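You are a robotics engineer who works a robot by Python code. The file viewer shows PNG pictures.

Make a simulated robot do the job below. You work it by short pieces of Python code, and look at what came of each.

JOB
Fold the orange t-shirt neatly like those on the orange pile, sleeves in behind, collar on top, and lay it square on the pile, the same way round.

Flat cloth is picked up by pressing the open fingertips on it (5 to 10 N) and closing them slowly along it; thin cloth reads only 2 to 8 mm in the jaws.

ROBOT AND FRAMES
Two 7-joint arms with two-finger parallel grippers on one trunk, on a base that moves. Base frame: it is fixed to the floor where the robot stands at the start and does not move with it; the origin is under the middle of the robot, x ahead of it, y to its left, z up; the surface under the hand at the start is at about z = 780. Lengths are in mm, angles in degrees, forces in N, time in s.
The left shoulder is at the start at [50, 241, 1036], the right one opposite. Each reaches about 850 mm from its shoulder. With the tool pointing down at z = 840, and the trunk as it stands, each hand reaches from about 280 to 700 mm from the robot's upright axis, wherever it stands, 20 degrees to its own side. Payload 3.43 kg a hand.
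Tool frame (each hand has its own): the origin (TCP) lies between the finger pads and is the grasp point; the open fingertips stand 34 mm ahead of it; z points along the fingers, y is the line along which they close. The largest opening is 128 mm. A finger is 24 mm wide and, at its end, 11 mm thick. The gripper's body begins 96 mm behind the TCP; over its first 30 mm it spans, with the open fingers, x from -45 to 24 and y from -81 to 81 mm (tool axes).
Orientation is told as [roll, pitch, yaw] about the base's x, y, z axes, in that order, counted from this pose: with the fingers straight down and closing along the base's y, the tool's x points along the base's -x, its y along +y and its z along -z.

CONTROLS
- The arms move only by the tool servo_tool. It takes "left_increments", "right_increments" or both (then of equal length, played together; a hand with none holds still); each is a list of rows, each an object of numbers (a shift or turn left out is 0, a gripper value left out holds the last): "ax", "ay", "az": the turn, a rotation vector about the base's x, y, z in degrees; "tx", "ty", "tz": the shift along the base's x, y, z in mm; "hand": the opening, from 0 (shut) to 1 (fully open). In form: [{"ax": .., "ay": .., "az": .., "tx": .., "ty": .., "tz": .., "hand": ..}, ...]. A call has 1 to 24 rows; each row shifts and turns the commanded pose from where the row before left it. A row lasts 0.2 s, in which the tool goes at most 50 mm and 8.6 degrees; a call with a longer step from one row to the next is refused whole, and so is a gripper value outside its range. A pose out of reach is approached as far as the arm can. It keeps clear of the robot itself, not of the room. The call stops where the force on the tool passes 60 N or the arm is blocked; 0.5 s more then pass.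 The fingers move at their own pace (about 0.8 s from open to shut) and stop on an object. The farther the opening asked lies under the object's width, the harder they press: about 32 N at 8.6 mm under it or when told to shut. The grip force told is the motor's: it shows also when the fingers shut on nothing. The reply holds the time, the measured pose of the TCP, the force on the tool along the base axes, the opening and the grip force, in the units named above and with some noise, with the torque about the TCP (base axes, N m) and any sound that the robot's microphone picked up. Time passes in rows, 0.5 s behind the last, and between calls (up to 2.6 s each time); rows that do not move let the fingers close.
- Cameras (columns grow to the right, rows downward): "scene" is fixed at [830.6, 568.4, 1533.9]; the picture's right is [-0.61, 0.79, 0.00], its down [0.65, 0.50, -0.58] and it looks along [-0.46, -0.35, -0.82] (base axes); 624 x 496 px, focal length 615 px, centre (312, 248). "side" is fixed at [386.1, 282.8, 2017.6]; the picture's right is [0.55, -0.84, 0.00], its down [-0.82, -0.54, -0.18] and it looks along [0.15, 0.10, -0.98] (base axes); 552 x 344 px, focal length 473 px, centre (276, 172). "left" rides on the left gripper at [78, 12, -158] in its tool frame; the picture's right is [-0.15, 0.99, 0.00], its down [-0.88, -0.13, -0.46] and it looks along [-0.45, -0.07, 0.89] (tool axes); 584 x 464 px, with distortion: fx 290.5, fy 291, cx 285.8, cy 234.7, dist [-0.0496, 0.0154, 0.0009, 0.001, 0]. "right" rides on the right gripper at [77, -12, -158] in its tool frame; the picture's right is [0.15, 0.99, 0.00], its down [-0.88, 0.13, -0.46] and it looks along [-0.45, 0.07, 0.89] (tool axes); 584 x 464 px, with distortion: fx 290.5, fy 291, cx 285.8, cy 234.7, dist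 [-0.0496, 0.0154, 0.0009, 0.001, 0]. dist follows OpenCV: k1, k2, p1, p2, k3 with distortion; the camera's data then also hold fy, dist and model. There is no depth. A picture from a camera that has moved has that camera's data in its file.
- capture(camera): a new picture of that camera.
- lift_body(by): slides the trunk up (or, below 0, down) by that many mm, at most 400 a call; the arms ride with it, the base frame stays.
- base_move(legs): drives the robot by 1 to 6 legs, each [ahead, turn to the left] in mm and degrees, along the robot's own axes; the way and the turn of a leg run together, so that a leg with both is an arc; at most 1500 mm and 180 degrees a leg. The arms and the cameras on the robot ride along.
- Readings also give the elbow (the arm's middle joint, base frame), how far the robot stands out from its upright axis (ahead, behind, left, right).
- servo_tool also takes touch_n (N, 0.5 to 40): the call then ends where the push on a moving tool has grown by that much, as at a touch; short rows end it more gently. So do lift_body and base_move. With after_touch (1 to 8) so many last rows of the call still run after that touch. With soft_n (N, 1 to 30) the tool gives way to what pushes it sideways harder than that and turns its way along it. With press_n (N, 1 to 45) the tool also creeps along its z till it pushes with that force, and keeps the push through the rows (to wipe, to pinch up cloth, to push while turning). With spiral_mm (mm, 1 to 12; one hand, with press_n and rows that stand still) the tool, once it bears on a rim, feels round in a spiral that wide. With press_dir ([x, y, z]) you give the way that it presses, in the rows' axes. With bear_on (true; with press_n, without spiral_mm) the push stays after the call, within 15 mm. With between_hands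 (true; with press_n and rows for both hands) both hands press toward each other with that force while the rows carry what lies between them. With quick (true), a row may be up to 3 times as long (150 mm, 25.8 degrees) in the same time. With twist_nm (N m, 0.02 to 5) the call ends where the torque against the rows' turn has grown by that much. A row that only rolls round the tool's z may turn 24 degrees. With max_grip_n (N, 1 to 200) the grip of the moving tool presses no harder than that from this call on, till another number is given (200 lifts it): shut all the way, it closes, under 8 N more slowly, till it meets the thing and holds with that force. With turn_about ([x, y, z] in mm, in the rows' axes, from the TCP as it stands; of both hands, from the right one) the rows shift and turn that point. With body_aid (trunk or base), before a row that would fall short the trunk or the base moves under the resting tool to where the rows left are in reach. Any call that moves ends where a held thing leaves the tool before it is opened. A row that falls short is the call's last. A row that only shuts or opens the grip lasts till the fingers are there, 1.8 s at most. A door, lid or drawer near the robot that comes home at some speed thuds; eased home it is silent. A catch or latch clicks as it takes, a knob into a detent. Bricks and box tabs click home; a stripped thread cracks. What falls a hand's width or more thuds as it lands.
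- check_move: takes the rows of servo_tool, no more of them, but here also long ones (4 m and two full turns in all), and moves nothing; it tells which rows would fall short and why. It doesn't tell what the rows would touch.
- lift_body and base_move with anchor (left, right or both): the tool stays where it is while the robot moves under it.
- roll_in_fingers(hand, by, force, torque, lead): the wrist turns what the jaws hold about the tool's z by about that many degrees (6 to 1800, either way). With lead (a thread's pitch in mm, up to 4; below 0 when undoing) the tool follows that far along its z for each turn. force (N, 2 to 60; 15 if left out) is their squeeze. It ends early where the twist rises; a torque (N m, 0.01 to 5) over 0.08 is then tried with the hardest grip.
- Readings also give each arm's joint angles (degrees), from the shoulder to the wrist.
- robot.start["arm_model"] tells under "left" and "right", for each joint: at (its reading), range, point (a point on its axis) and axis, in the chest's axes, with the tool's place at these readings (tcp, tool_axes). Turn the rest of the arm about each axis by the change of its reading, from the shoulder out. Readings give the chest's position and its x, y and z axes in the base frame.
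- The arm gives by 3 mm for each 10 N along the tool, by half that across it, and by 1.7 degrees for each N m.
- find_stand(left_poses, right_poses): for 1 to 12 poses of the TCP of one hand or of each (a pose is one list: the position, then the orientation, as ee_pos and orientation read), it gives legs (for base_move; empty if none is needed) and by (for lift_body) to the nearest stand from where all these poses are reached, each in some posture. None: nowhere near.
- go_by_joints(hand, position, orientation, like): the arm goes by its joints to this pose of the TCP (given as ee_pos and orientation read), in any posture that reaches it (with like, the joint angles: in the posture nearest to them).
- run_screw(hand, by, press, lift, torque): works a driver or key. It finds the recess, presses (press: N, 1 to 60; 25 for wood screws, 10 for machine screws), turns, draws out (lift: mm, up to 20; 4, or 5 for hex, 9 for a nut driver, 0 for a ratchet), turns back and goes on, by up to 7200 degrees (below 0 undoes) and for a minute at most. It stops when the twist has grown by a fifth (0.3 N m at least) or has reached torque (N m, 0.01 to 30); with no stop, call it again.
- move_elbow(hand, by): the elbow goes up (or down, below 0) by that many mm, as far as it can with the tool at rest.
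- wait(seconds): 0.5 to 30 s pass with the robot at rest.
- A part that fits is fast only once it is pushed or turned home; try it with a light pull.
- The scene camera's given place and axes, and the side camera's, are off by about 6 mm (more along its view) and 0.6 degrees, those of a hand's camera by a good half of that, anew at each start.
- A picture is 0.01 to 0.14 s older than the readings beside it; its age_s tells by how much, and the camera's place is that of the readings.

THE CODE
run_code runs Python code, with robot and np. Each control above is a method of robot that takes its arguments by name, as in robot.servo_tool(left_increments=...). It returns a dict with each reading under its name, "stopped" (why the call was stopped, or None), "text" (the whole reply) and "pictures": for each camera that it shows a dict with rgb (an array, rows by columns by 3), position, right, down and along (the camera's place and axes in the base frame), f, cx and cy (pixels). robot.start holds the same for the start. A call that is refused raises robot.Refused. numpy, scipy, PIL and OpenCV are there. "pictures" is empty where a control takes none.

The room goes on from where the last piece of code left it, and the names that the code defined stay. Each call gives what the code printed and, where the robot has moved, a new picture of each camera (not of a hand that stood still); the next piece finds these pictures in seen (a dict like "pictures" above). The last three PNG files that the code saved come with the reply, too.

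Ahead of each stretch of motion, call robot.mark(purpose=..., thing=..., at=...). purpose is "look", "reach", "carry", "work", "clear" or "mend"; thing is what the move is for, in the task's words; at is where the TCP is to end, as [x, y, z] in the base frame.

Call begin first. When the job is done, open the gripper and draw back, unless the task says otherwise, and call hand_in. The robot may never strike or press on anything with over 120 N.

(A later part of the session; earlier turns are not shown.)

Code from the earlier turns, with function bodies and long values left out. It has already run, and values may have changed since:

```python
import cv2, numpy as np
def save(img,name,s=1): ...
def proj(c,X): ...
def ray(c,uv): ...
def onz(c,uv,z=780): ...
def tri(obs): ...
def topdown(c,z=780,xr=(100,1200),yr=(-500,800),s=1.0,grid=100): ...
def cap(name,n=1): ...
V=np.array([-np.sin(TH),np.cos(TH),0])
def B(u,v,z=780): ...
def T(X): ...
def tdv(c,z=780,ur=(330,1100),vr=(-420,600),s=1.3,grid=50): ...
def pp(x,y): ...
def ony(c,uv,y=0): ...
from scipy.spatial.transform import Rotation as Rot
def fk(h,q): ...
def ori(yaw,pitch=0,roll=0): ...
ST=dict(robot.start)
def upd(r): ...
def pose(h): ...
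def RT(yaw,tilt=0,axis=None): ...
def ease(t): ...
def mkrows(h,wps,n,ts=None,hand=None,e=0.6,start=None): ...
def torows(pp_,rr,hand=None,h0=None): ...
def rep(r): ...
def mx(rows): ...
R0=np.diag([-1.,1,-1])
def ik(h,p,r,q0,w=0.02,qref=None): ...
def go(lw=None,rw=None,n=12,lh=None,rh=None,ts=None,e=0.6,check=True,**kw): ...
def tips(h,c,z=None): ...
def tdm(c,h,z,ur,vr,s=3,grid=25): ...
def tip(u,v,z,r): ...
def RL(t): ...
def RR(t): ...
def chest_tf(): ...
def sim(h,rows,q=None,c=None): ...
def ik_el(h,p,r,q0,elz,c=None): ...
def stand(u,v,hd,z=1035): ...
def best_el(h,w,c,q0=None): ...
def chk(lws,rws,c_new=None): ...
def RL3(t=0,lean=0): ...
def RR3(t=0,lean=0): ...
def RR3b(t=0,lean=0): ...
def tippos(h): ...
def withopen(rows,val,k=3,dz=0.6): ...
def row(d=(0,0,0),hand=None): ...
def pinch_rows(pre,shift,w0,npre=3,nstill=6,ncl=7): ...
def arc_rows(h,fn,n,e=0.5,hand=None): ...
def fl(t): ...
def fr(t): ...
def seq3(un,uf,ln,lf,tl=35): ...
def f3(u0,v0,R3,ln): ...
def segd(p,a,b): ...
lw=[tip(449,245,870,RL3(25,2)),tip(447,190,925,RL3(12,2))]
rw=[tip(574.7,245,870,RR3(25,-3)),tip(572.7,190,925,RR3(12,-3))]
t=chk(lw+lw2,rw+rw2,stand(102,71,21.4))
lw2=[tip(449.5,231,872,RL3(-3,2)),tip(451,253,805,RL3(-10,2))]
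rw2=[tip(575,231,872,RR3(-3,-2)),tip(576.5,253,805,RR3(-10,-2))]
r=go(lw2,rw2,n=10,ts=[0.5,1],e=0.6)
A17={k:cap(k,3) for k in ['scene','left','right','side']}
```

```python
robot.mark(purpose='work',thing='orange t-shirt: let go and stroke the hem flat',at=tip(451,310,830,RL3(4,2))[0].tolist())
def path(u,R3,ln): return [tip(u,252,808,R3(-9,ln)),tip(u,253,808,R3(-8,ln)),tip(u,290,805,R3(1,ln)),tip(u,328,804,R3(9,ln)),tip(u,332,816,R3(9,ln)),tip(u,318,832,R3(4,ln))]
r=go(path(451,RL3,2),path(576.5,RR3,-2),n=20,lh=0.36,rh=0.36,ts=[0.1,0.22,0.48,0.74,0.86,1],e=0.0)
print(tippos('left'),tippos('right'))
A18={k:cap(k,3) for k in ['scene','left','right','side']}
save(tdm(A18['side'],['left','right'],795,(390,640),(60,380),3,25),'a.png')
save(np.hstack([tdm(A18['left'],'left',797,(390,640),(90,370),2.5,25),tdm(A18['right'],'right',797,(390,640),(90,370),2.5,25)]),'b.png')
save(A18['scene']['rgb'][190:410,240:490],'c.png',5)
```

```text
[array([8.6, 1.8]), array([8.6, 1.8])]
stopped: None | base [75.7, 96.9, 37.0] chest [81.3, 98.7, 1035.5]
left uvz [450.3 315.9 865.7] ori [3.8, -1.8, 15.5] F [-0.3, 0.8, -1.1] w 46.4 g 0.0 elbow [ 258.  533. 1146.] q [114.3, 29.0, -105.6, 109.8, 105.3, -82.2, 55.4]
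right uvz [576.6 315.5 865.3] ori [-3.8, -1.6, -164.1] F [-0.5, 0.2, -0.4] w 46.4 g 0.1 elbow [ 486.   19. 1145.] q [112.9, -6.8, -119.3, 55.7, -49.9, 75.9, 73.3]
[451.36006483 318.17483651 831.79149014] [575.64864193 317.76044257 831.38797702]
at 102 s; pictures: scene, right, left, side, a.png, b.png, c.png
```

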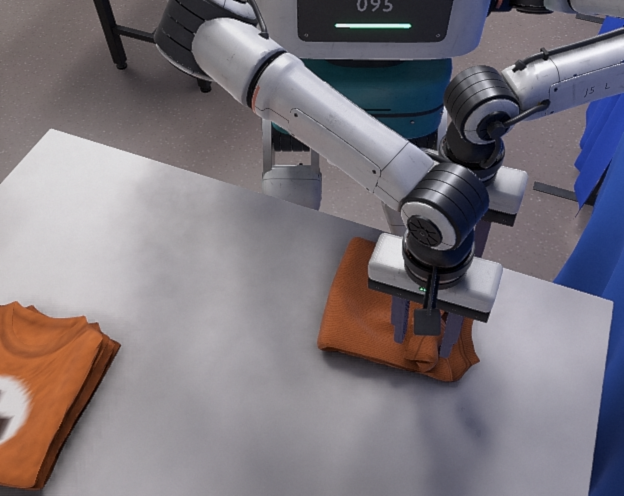

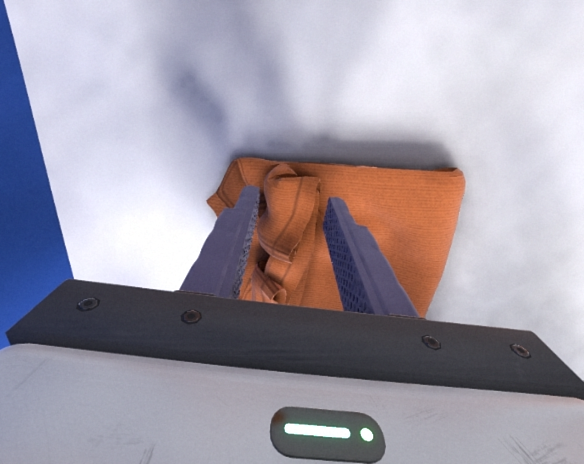

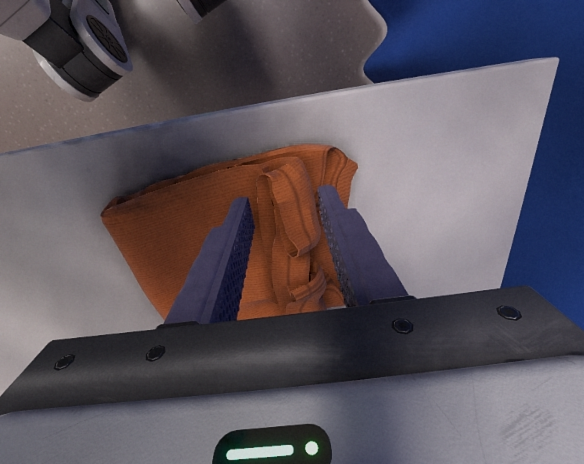

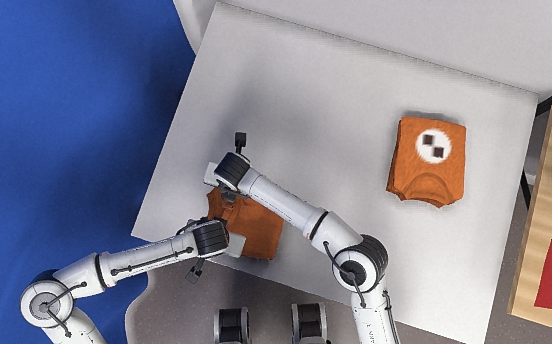

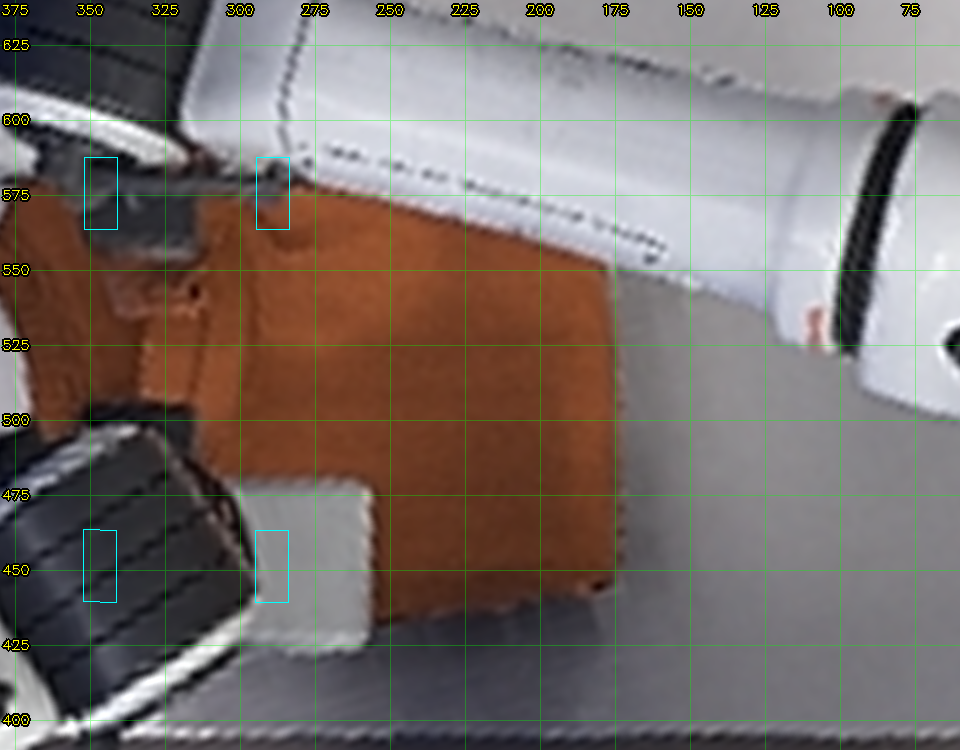

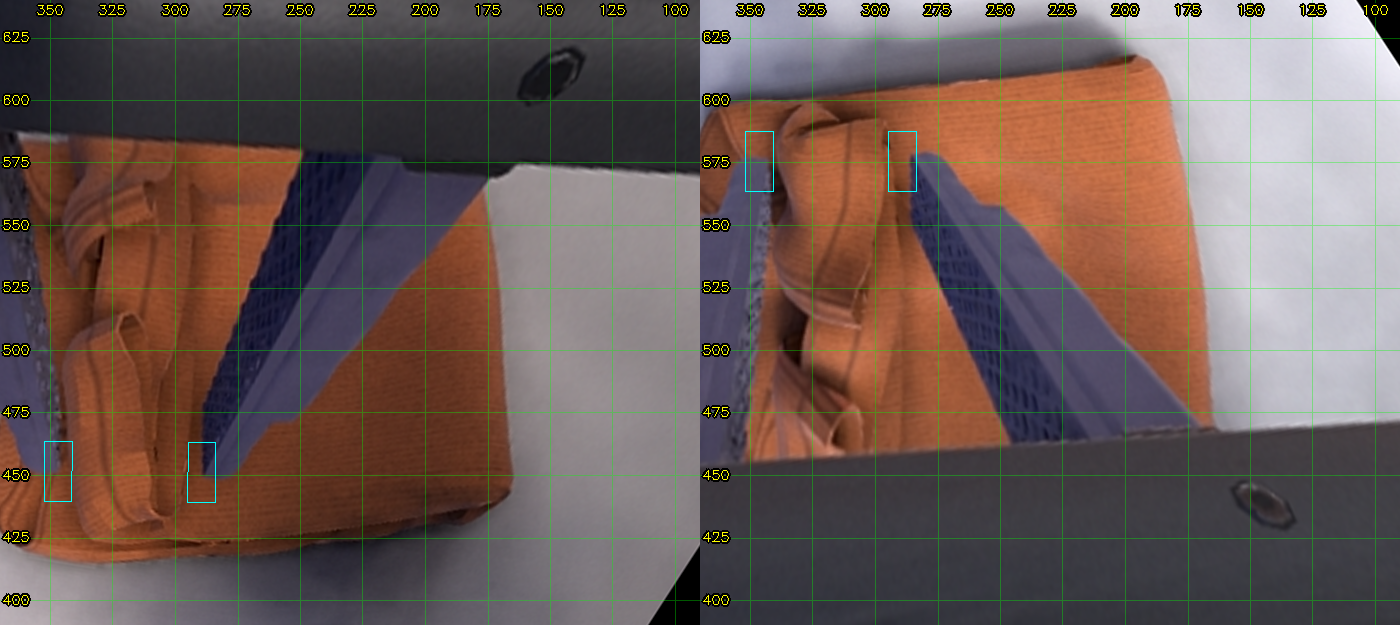

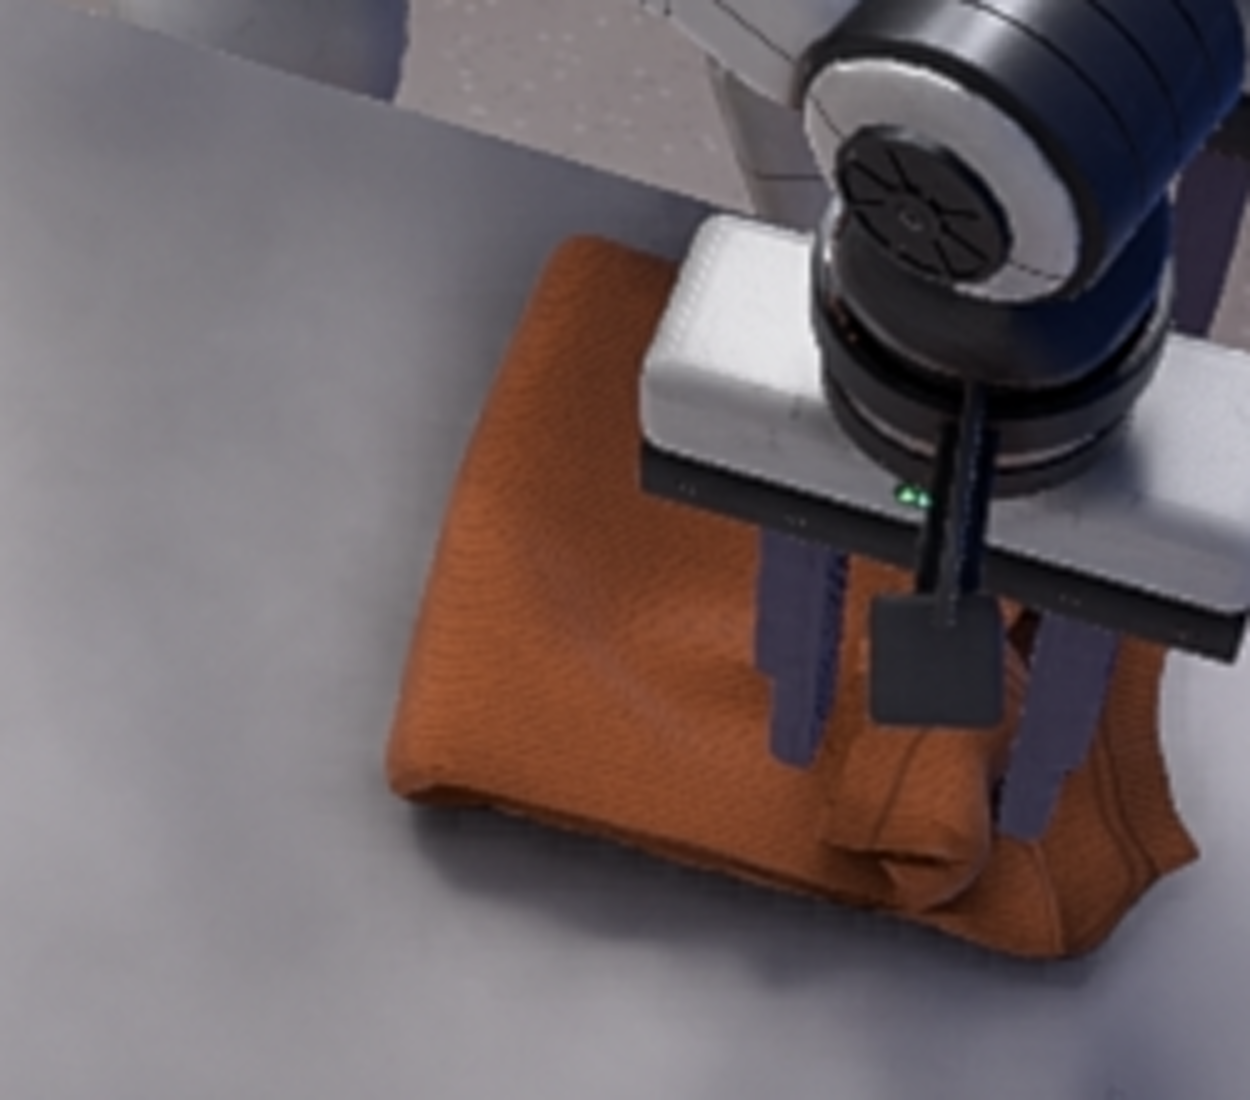

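```python
BY=5.5
def rz(a): return Rot.from_euler('z',a,degrees=True)
def RLb(t=0,ln=2): return rz(BY)*RL3(t,ln)
def RRb(t=0,ln=-2): return rz(BY)*RR3(t,ln)
robot.mark(purpose='mend',thing='orange t-shirt: unroll the hem edge',at=tip(455,277,790,RLb(8))[0].tolist())
lw=[tip(454,284,836,RLb(7)),tip(455,277,806,RLb(8))]
rw=[tip(579,286,836,RRb(7)),tip(580,279,806,RRb(8))]
r=go(lw,rw,n=9,lh=0.04,rh=0.04,ts=[0.55,1],e=0.4)
A19={k:cap(k,3) for k in ['scene','left','right']}
save(np.hstack([tdm(A19['left'],'left',800,(390,640),(150,420),2.5,25),tdm(A19['right'],'right',800,(390,640),(150,420),2.5,25)]),'b.png')
save(A19['scene']['rgb'][200:420,280:520],'c.png',5)
```

```text
[array([9.5, 1.6]), array([9.5, 1.5])]
stopped: None | base [75.7, 96.9, 37.0] chest [81.6, 98.6, 1035.1]
left uvz [454.4 271.3 839. ] ori [8.2, -1.9, 21.7] F [0.4, -0.1, -0.2] w 4.6 g 0.2 elbow [ 299.  486. 1148.] q [113.3, 17.4, -107.9, 107.2, 103.9, -81.1, 69.5]
right uvz [582.5 273.8 839.3] ori [-8.2, -2.3, -158.5] F [-0.1, 0.5, 0.0] w 4.9 g 0.1 elbow [ 512.  -38. 1146.] q [112.8, 4.8, -119.5, 71.3, -53.3, 66.8, 69.7]
at 104 s; pictures: scene, right, left, side, b.png, c.png
```

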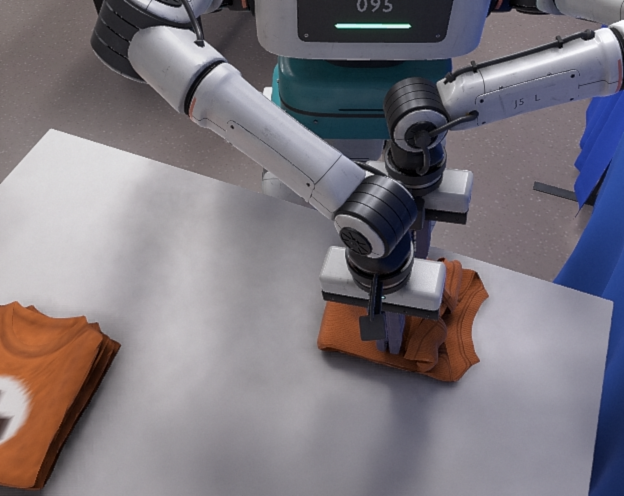

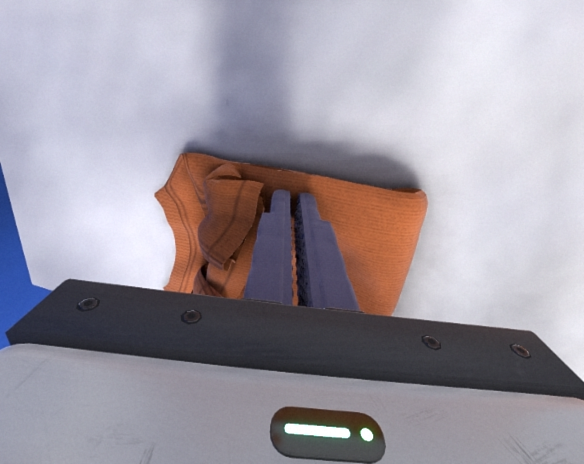

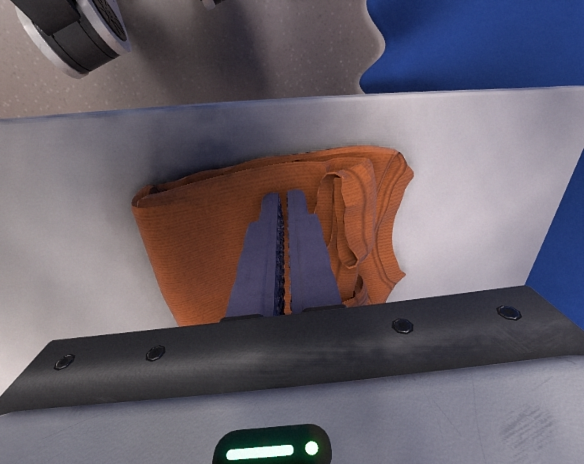

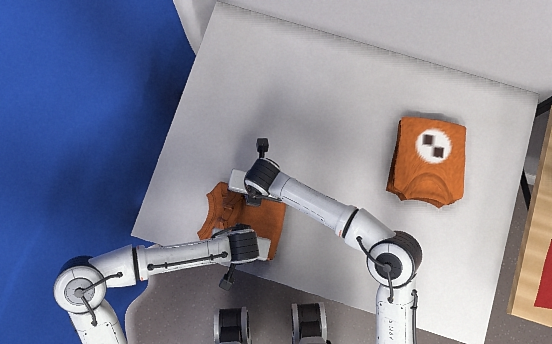

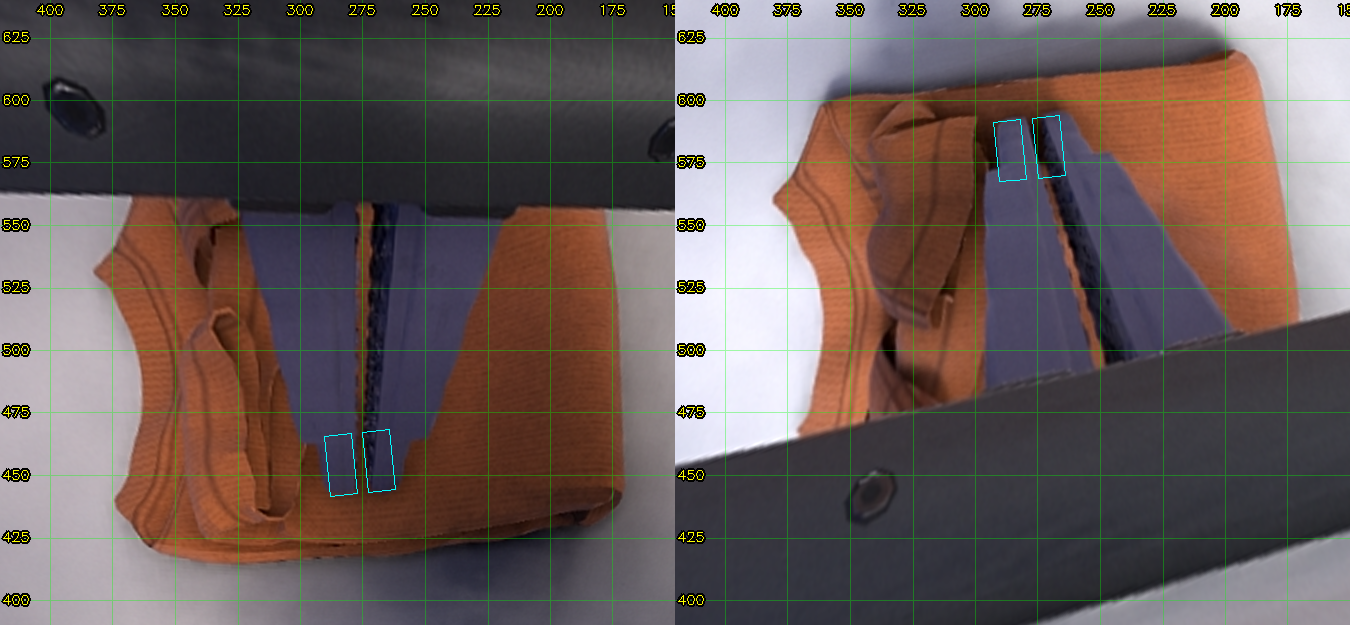

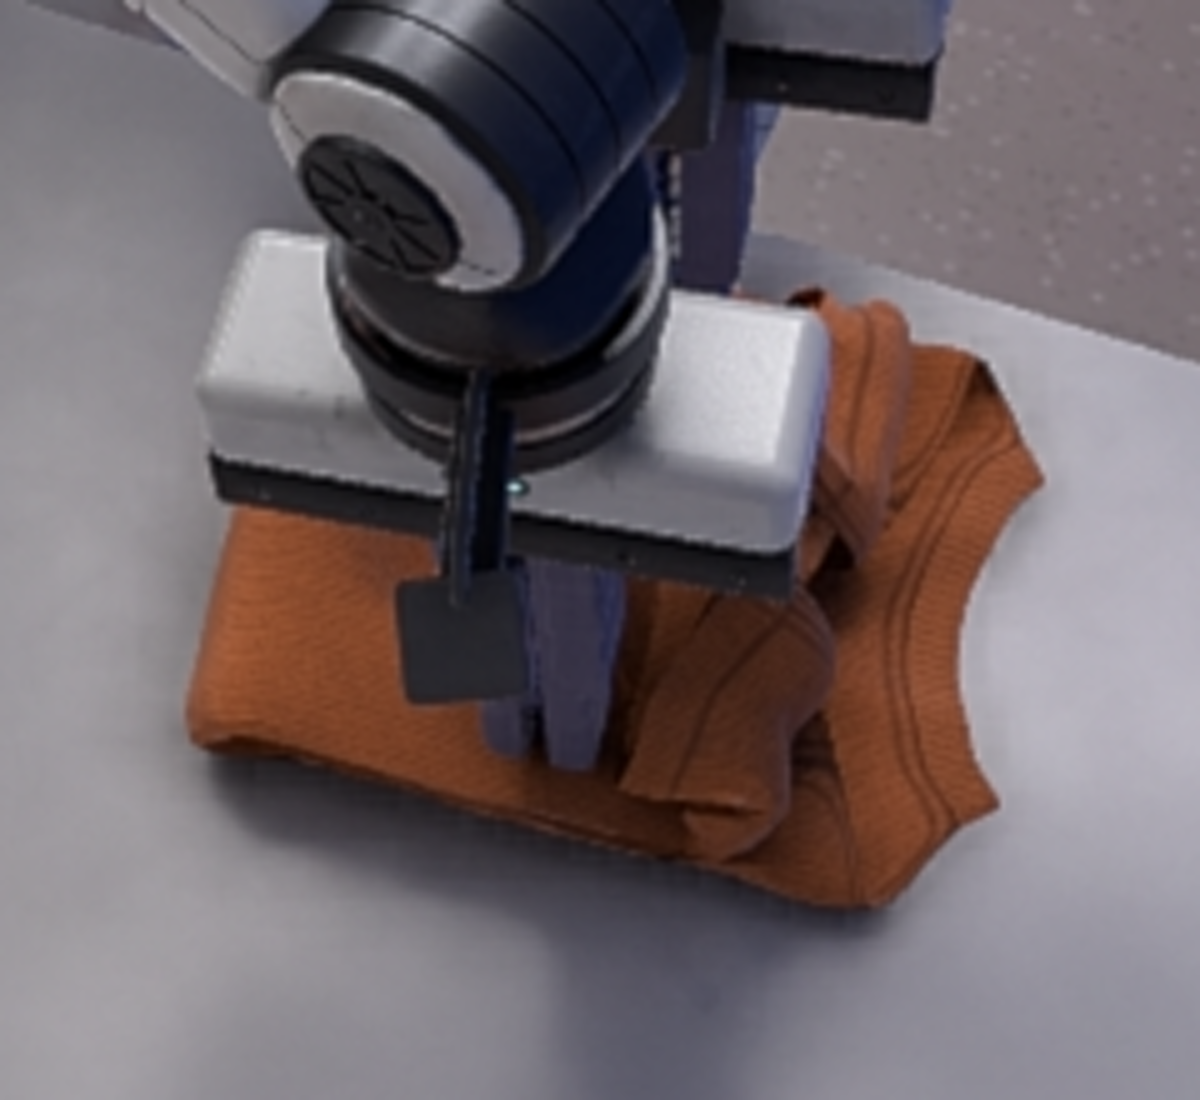

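```python
def unroll_rows(h,w1=106,n=13):
    p,r_=pose(h); y=(r_.as_matrix()@R0)[:,1]; y=y if y@V>0 else -y
    w0=ST[h+'_grip_width']; d=T(y*(w1-w0)/2/n)
    return [row((0,0,-4)) for _ in range(2)]+[row() for _ in range(6)]+[row(d,(w0+(w1-w0)*(i+1)/n)/128) for i in range(n)]+[row()]
lr=unroll_rows('left'); rr=unroll_rows('right')
t=robot.check_move(left_increments=lr,right_increments=rr)['text']; print(t,lr[10])
if 'every row is in reach' in t:
    r=robot.servo_tool(left_increments=lr,right_increments=rr,press_n=5); rep(r)
    print(tippos('left'),tippos('right'))
    A20={k:cap(k,3) for k in ['scene','left','right']}
    save(np.hstack([tdm(A20['left'],'left',797,(390,640),(150,420),2.5,25),tdm(A20['right'],'right',797,(390,640),(150,420),2.5,25)]),'b.png')
    save(A20['scene']['rgb'][200:420,280:520],'c.png',5)
```

```text
every row is in reach {'tx': -1.444405230183143, 'ty': 3.5797508906605886, 'tz': 0.5559470225069133, 'hand': 0.21875}
stopped: None | base [75.7, 96.8, 37.0] chest [81.1, 98.3, 1035.0]
left uvz [450.2 321.7 831. ] ori [7.6, -2.4, 21.7] F [1.5, -1.3, 3.8] w 106.0 g 1.0 elbow [ 271.  524. 1138.] q [112.5, 26.4, -109.8, 110.5, 100.5, -80.5, 64.5]
right uvz [577.5 323.7 832.7] ori [-7.6, -2.3, -158.7] F [1.7, -1.2, 4.1] w 106.8 g 0.3 elbow [ 497.   13. 1124.] q [108.5, -5.2, -118.2, 57.2, -52.5, 70.7, 68.3]
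[451.10017634 326.30064053 797.32823342] [575.69885157 328.03025715 799.02582159]
at 109 s; pictures: scene, right, left, side, b.png, c.png
```

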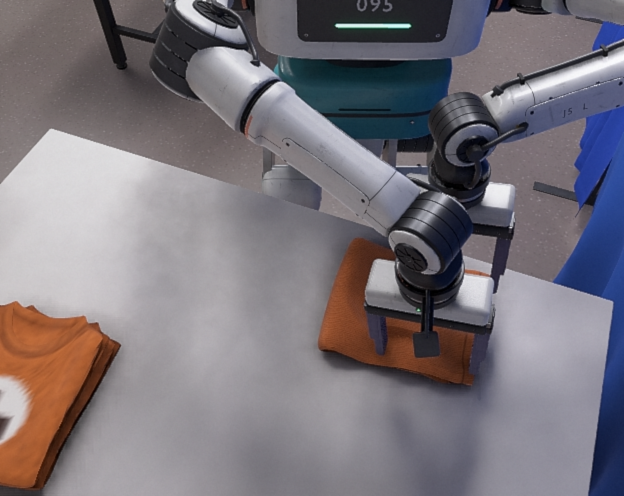

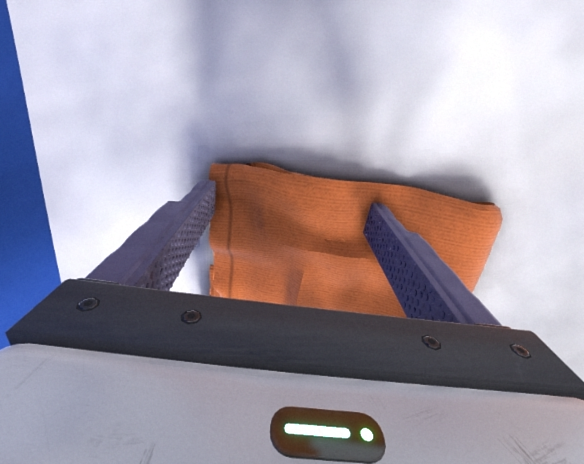

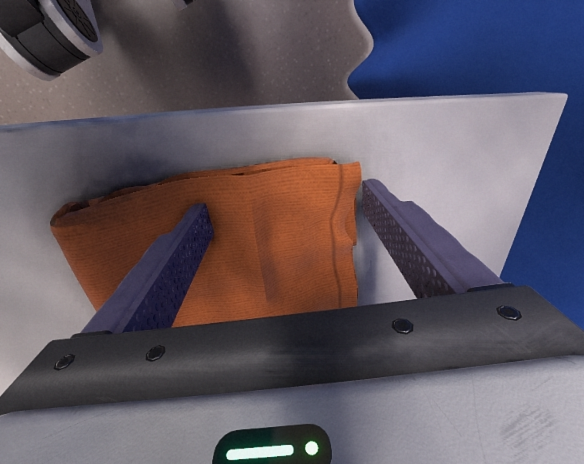

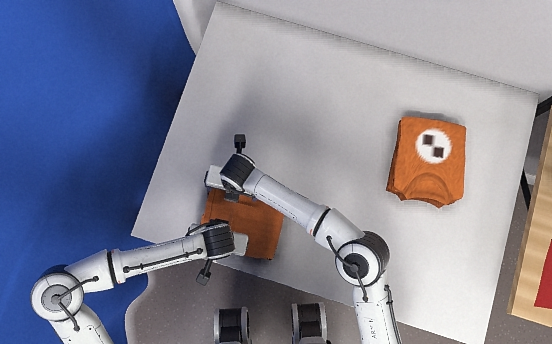

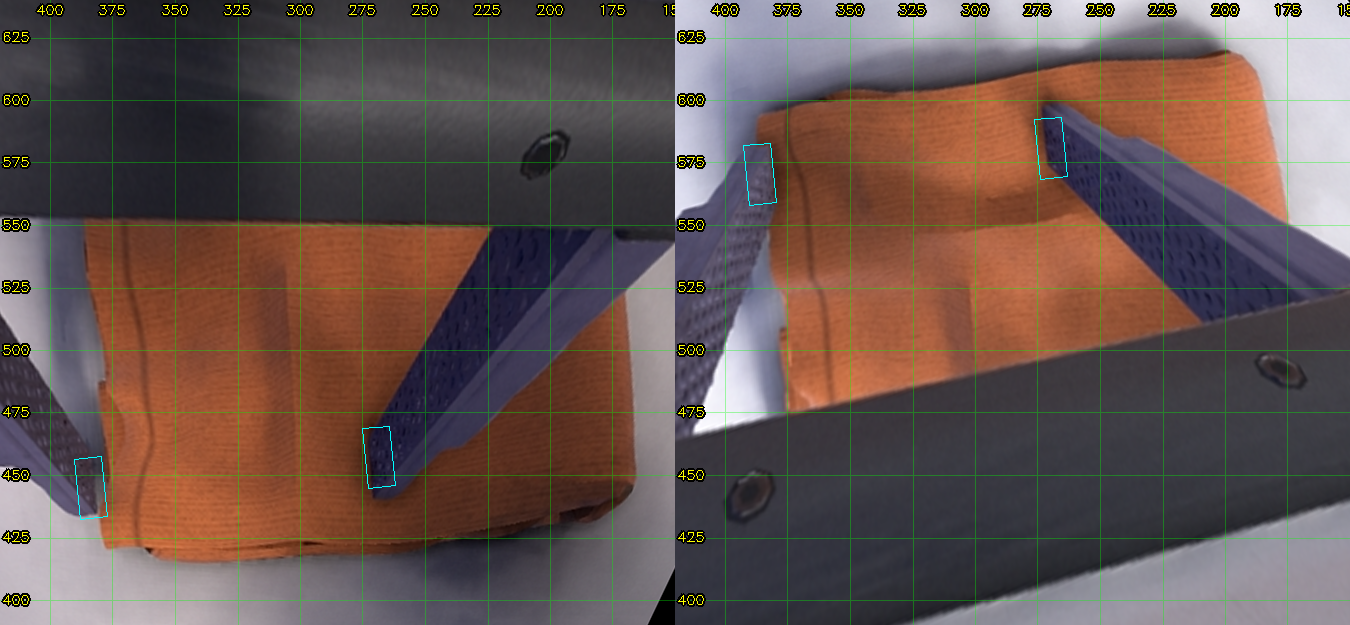

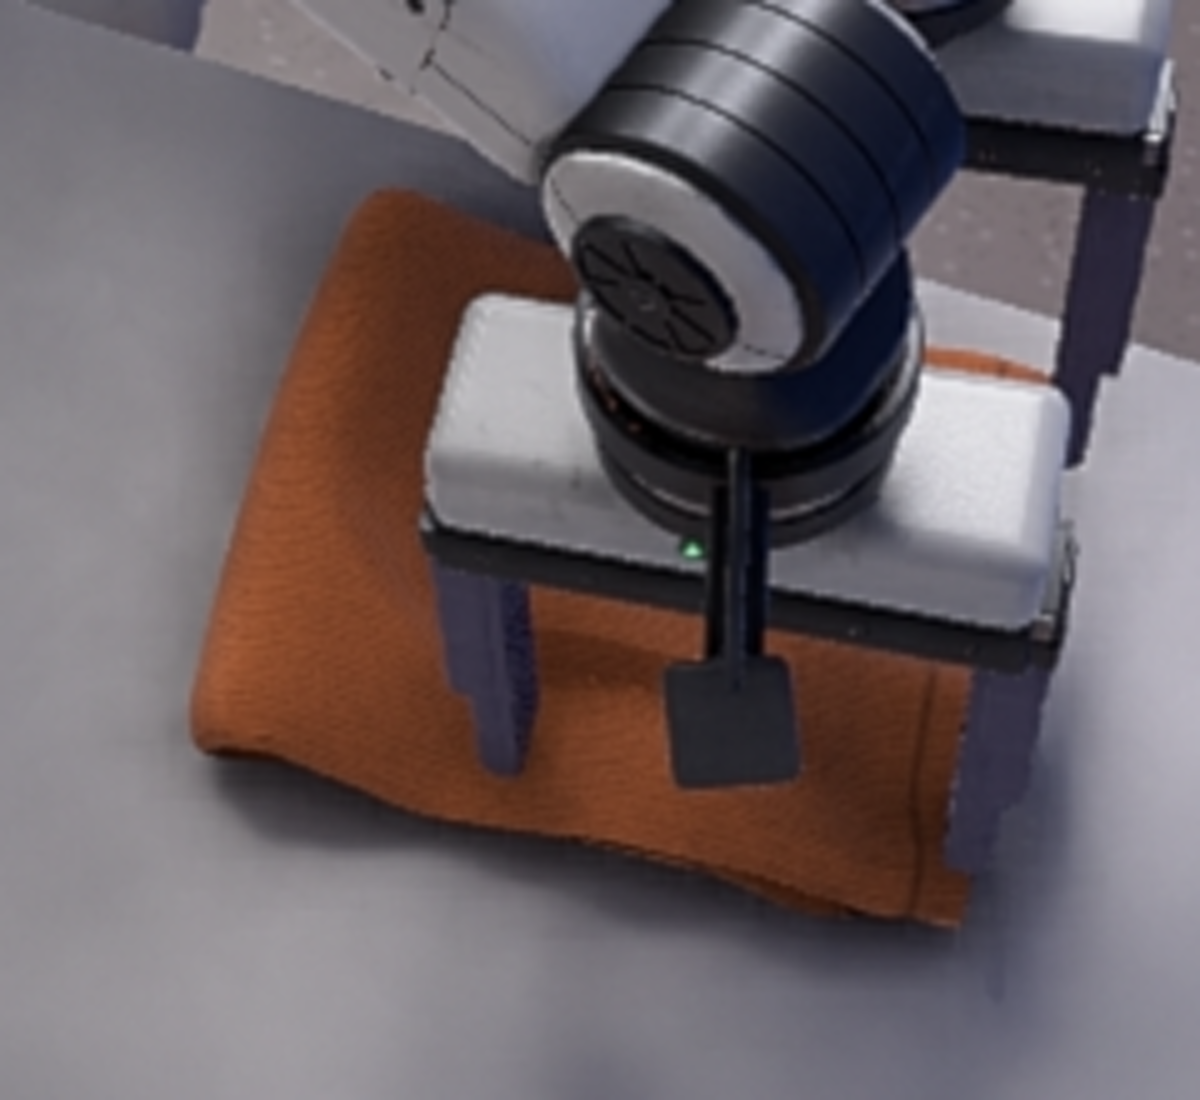

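```python
BY=6.3
robot.mark(purpose='reach',thing='folded t-shirt: its closed fold',at=tip(462,163,788,RLb(10,3))[0].tolist())
lw=[tip(451,322,826,RLb(8,2)),tip(460,185,834,RLb(10,3)),tip(462,163,820,RLb(10,3))]
rw=[tip(576,324,827,RRb(8,-2)),tip(589,198,834,RRb(10,-2)),tip(591,177,820,RRb(10,-2))]
hs=np.r_[[0.83]*3,[0.33]*11]
r=go(lw,rw,n=14,lh=hs,rh=hs,ts=[0.22,0.78,1],e=0.3)
print(tippos('left'),tippos('right'))
A21={k:cap(k,3) for k in ['scene','left','right','side']}
save(np.hstack([tdm(A21['left'],'left',795,(390,650),(120,420),2.4,25),tdm(A21['right'],'right',795,(390,650),(120,420),2.4,25)]),'b.png')
save(np.hstack([tdm(A21['scene'],['left','right'],797,(390,650),(120,420),2.4,25),tdm(A21['side'],['left','right'],797,(390,650),(120,420),2.4,25)]),'a.png')
save(A21['scene']['rgb'][200:420,280:520],'c.png',4)
```

```text
[array([27. ,  0.3]), array([24.9,  0.3])]
stopped: None | base [75.7, 96.9, 37.0] chest [81.4, 98.6, 1035.8]
left uvz [460.3 158.3 851.4] ori [10.4, -2.7, 22.2] F [0.2, 0.7, -0.5] w 42.6 g 0.2 elbow [ 344.  385. 1156.] q [113.7, -3.0, -103.3, 95.4, 108.3, -84.1, 78.7]
right uvz [592.5 172.3 850.8] ori [-10.6, -1.9, -157.7] F [1.1, 0.6, 0.4] w 42.6 g 0.0 elbow [ 521. -146. 1166.] q [118.8, 24.4, -121.9, 91.6, -57.2, 62.9, 68.1]
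[461.15843829 164.53414105 817.99569416] [590.66633274 178.3719182  817.3985718 ]
at 113 s; pictures: scene, right, left, side, b.png, a.png, c.png
```

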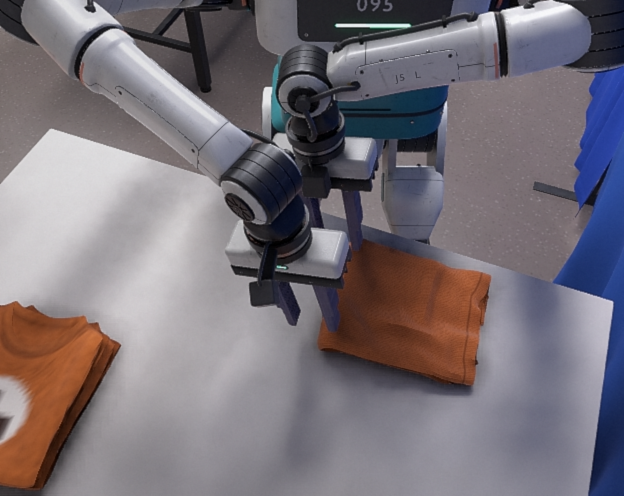

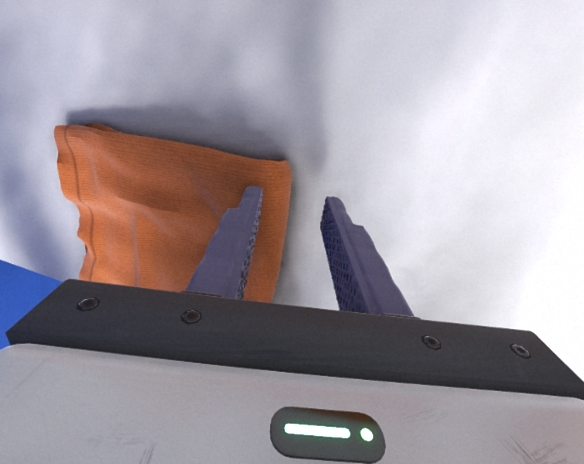

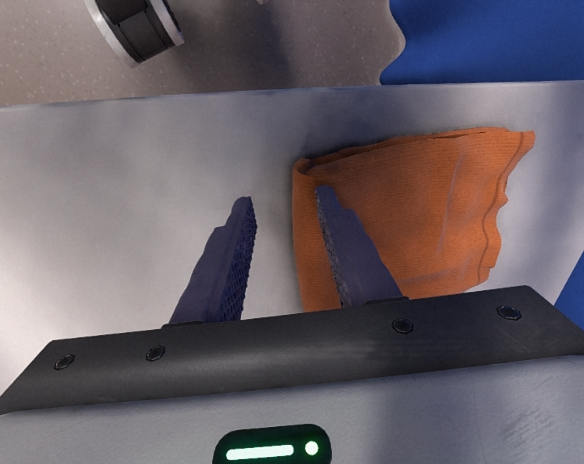

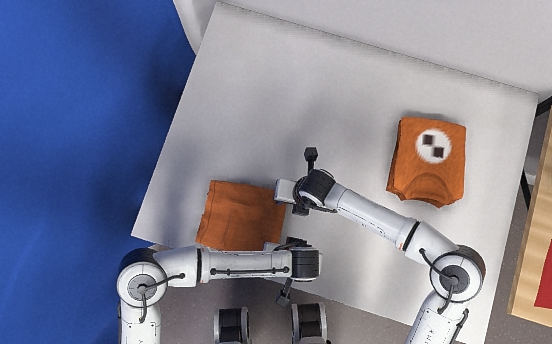

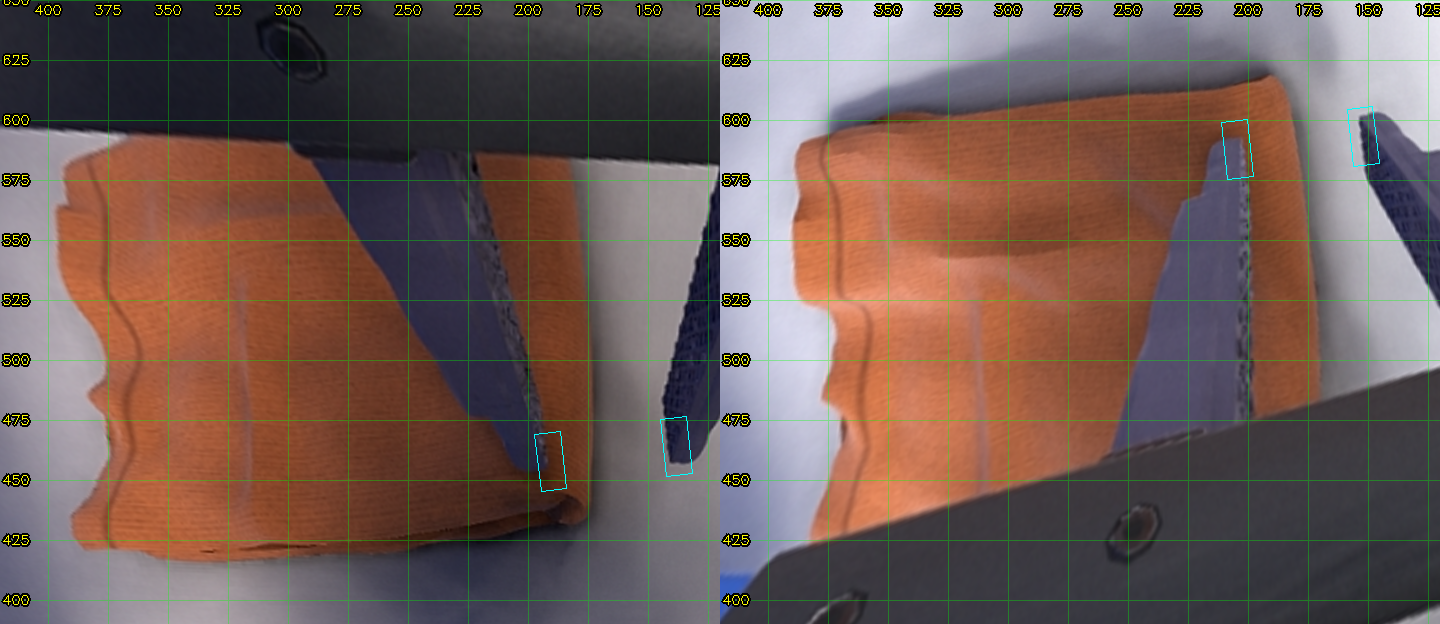

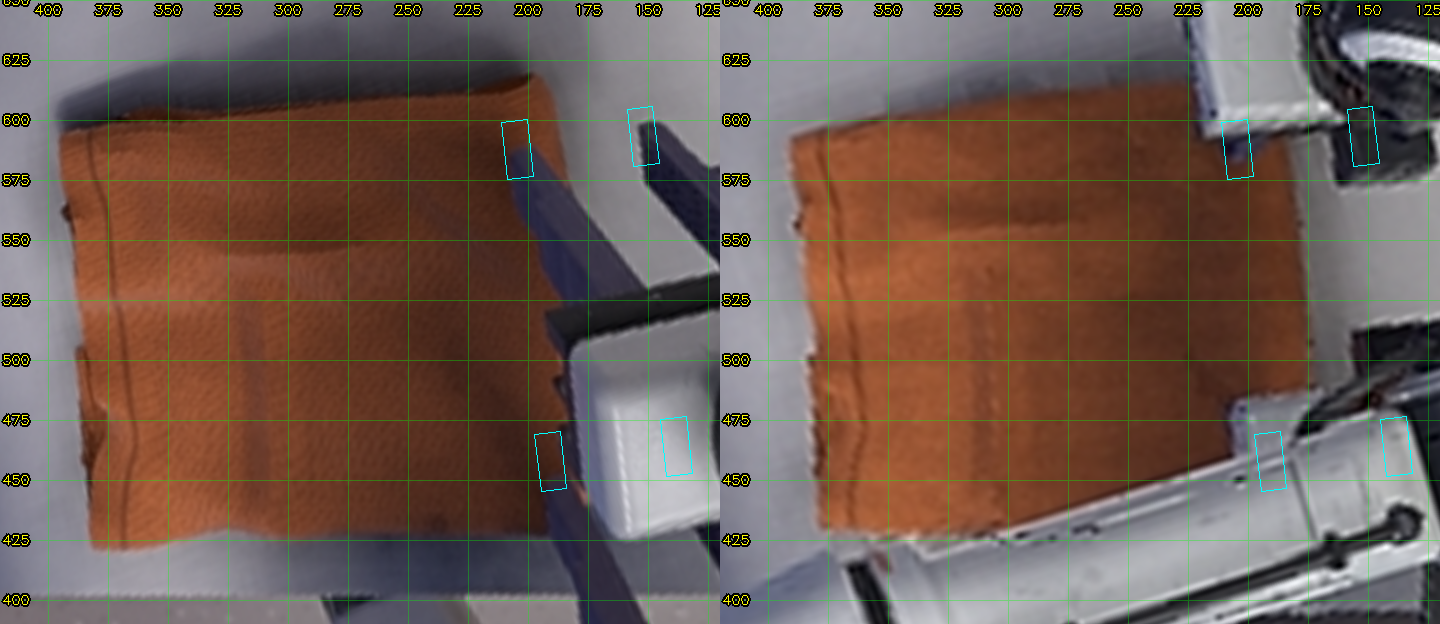

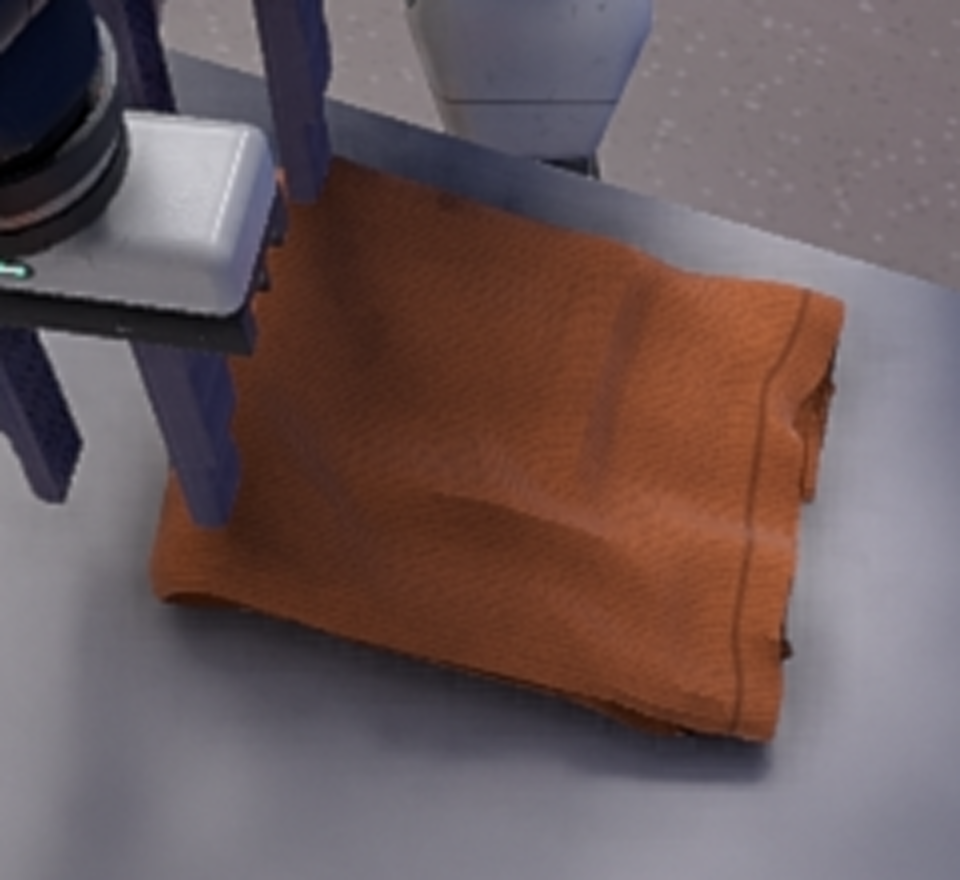

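```python
robot.mark(purpose='reach',thing='folded t-shirt: its closed fold',at=tip(457,191,793.5,RLb(0,3))[0].tolist())
ax=np.array([-np.sin(np.radians(BY)),np.cos(np.radians(BY)),0])
def fin(h,u,v,Rf):
    rows=mkrows(h,[tip(u,v,812,Rf(4)),tip(u,v,793.5,Rf(0))],8,[0.5,1],0.33,e=0.5)
    ws=list(np.linspace(0.33,0.11,8)[1:])+[0.0]
    return rows+[row()]+[row(ax*17/8,w) for w in ws]+[dict(hand=0.0)]*3
lr=fin('left',459,174,lambda t:RLb(t,3)); rr=fin('right',589,186,lambda t:RRb(t,-2))
t=robot.check_move(left_increments=lr,right_increments=rr)['text']; print(t)
r=robot.servo_tool(left_increments=lr,right_increments=rr); rep(r)
print(tippos('left'),tippos('right'))
A22={k:cap(k,3) for k in ['scene','left','right','side']}
save(np.hstack([A22['left']['rgb'][110:330,200:420],A22['right']['rgb'][110:330,160:380]]),'b.png',3.2)
save(tdm(A22['scene'],['left','right'],797,(390,650),(120,420),3,25),'a.png')
save(A22['scene']['rgb'][200:420,280:520],'c.png',4)
```

```text
every row is in reach
stopped: None | base [75.7, 96.9, 37.0] chest [81.3, 98.5, 1035.8]
left uvz [455.8 190.7 828.1] ori [0.1, -2.9, 22.2] F [1.3, -0.2, 0.5] w 5.3 g 3.5 elbow [ 324.  457. 1133.] q [109.2, 10.6, -103.8, 105.7, 103.1, -75.1, 76.7]
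right uvz [588.6 204.  828. ] ori [0.3, -2.2, -157.6] F [-0.2, 0.8, 2.3] w 6.5 g 8.6 elbow [ 517.  -68. 1156.] q [115.0, 10.1, -122.8, 79.1, -56.4, 71.1, 69.8]
[457.49320421 190.97693448 794.14359357] [587.34421175 203.7238972  794.02552656]
at 117 s; pictures: scene, right, left, side, b.png, a.png, c.png
```

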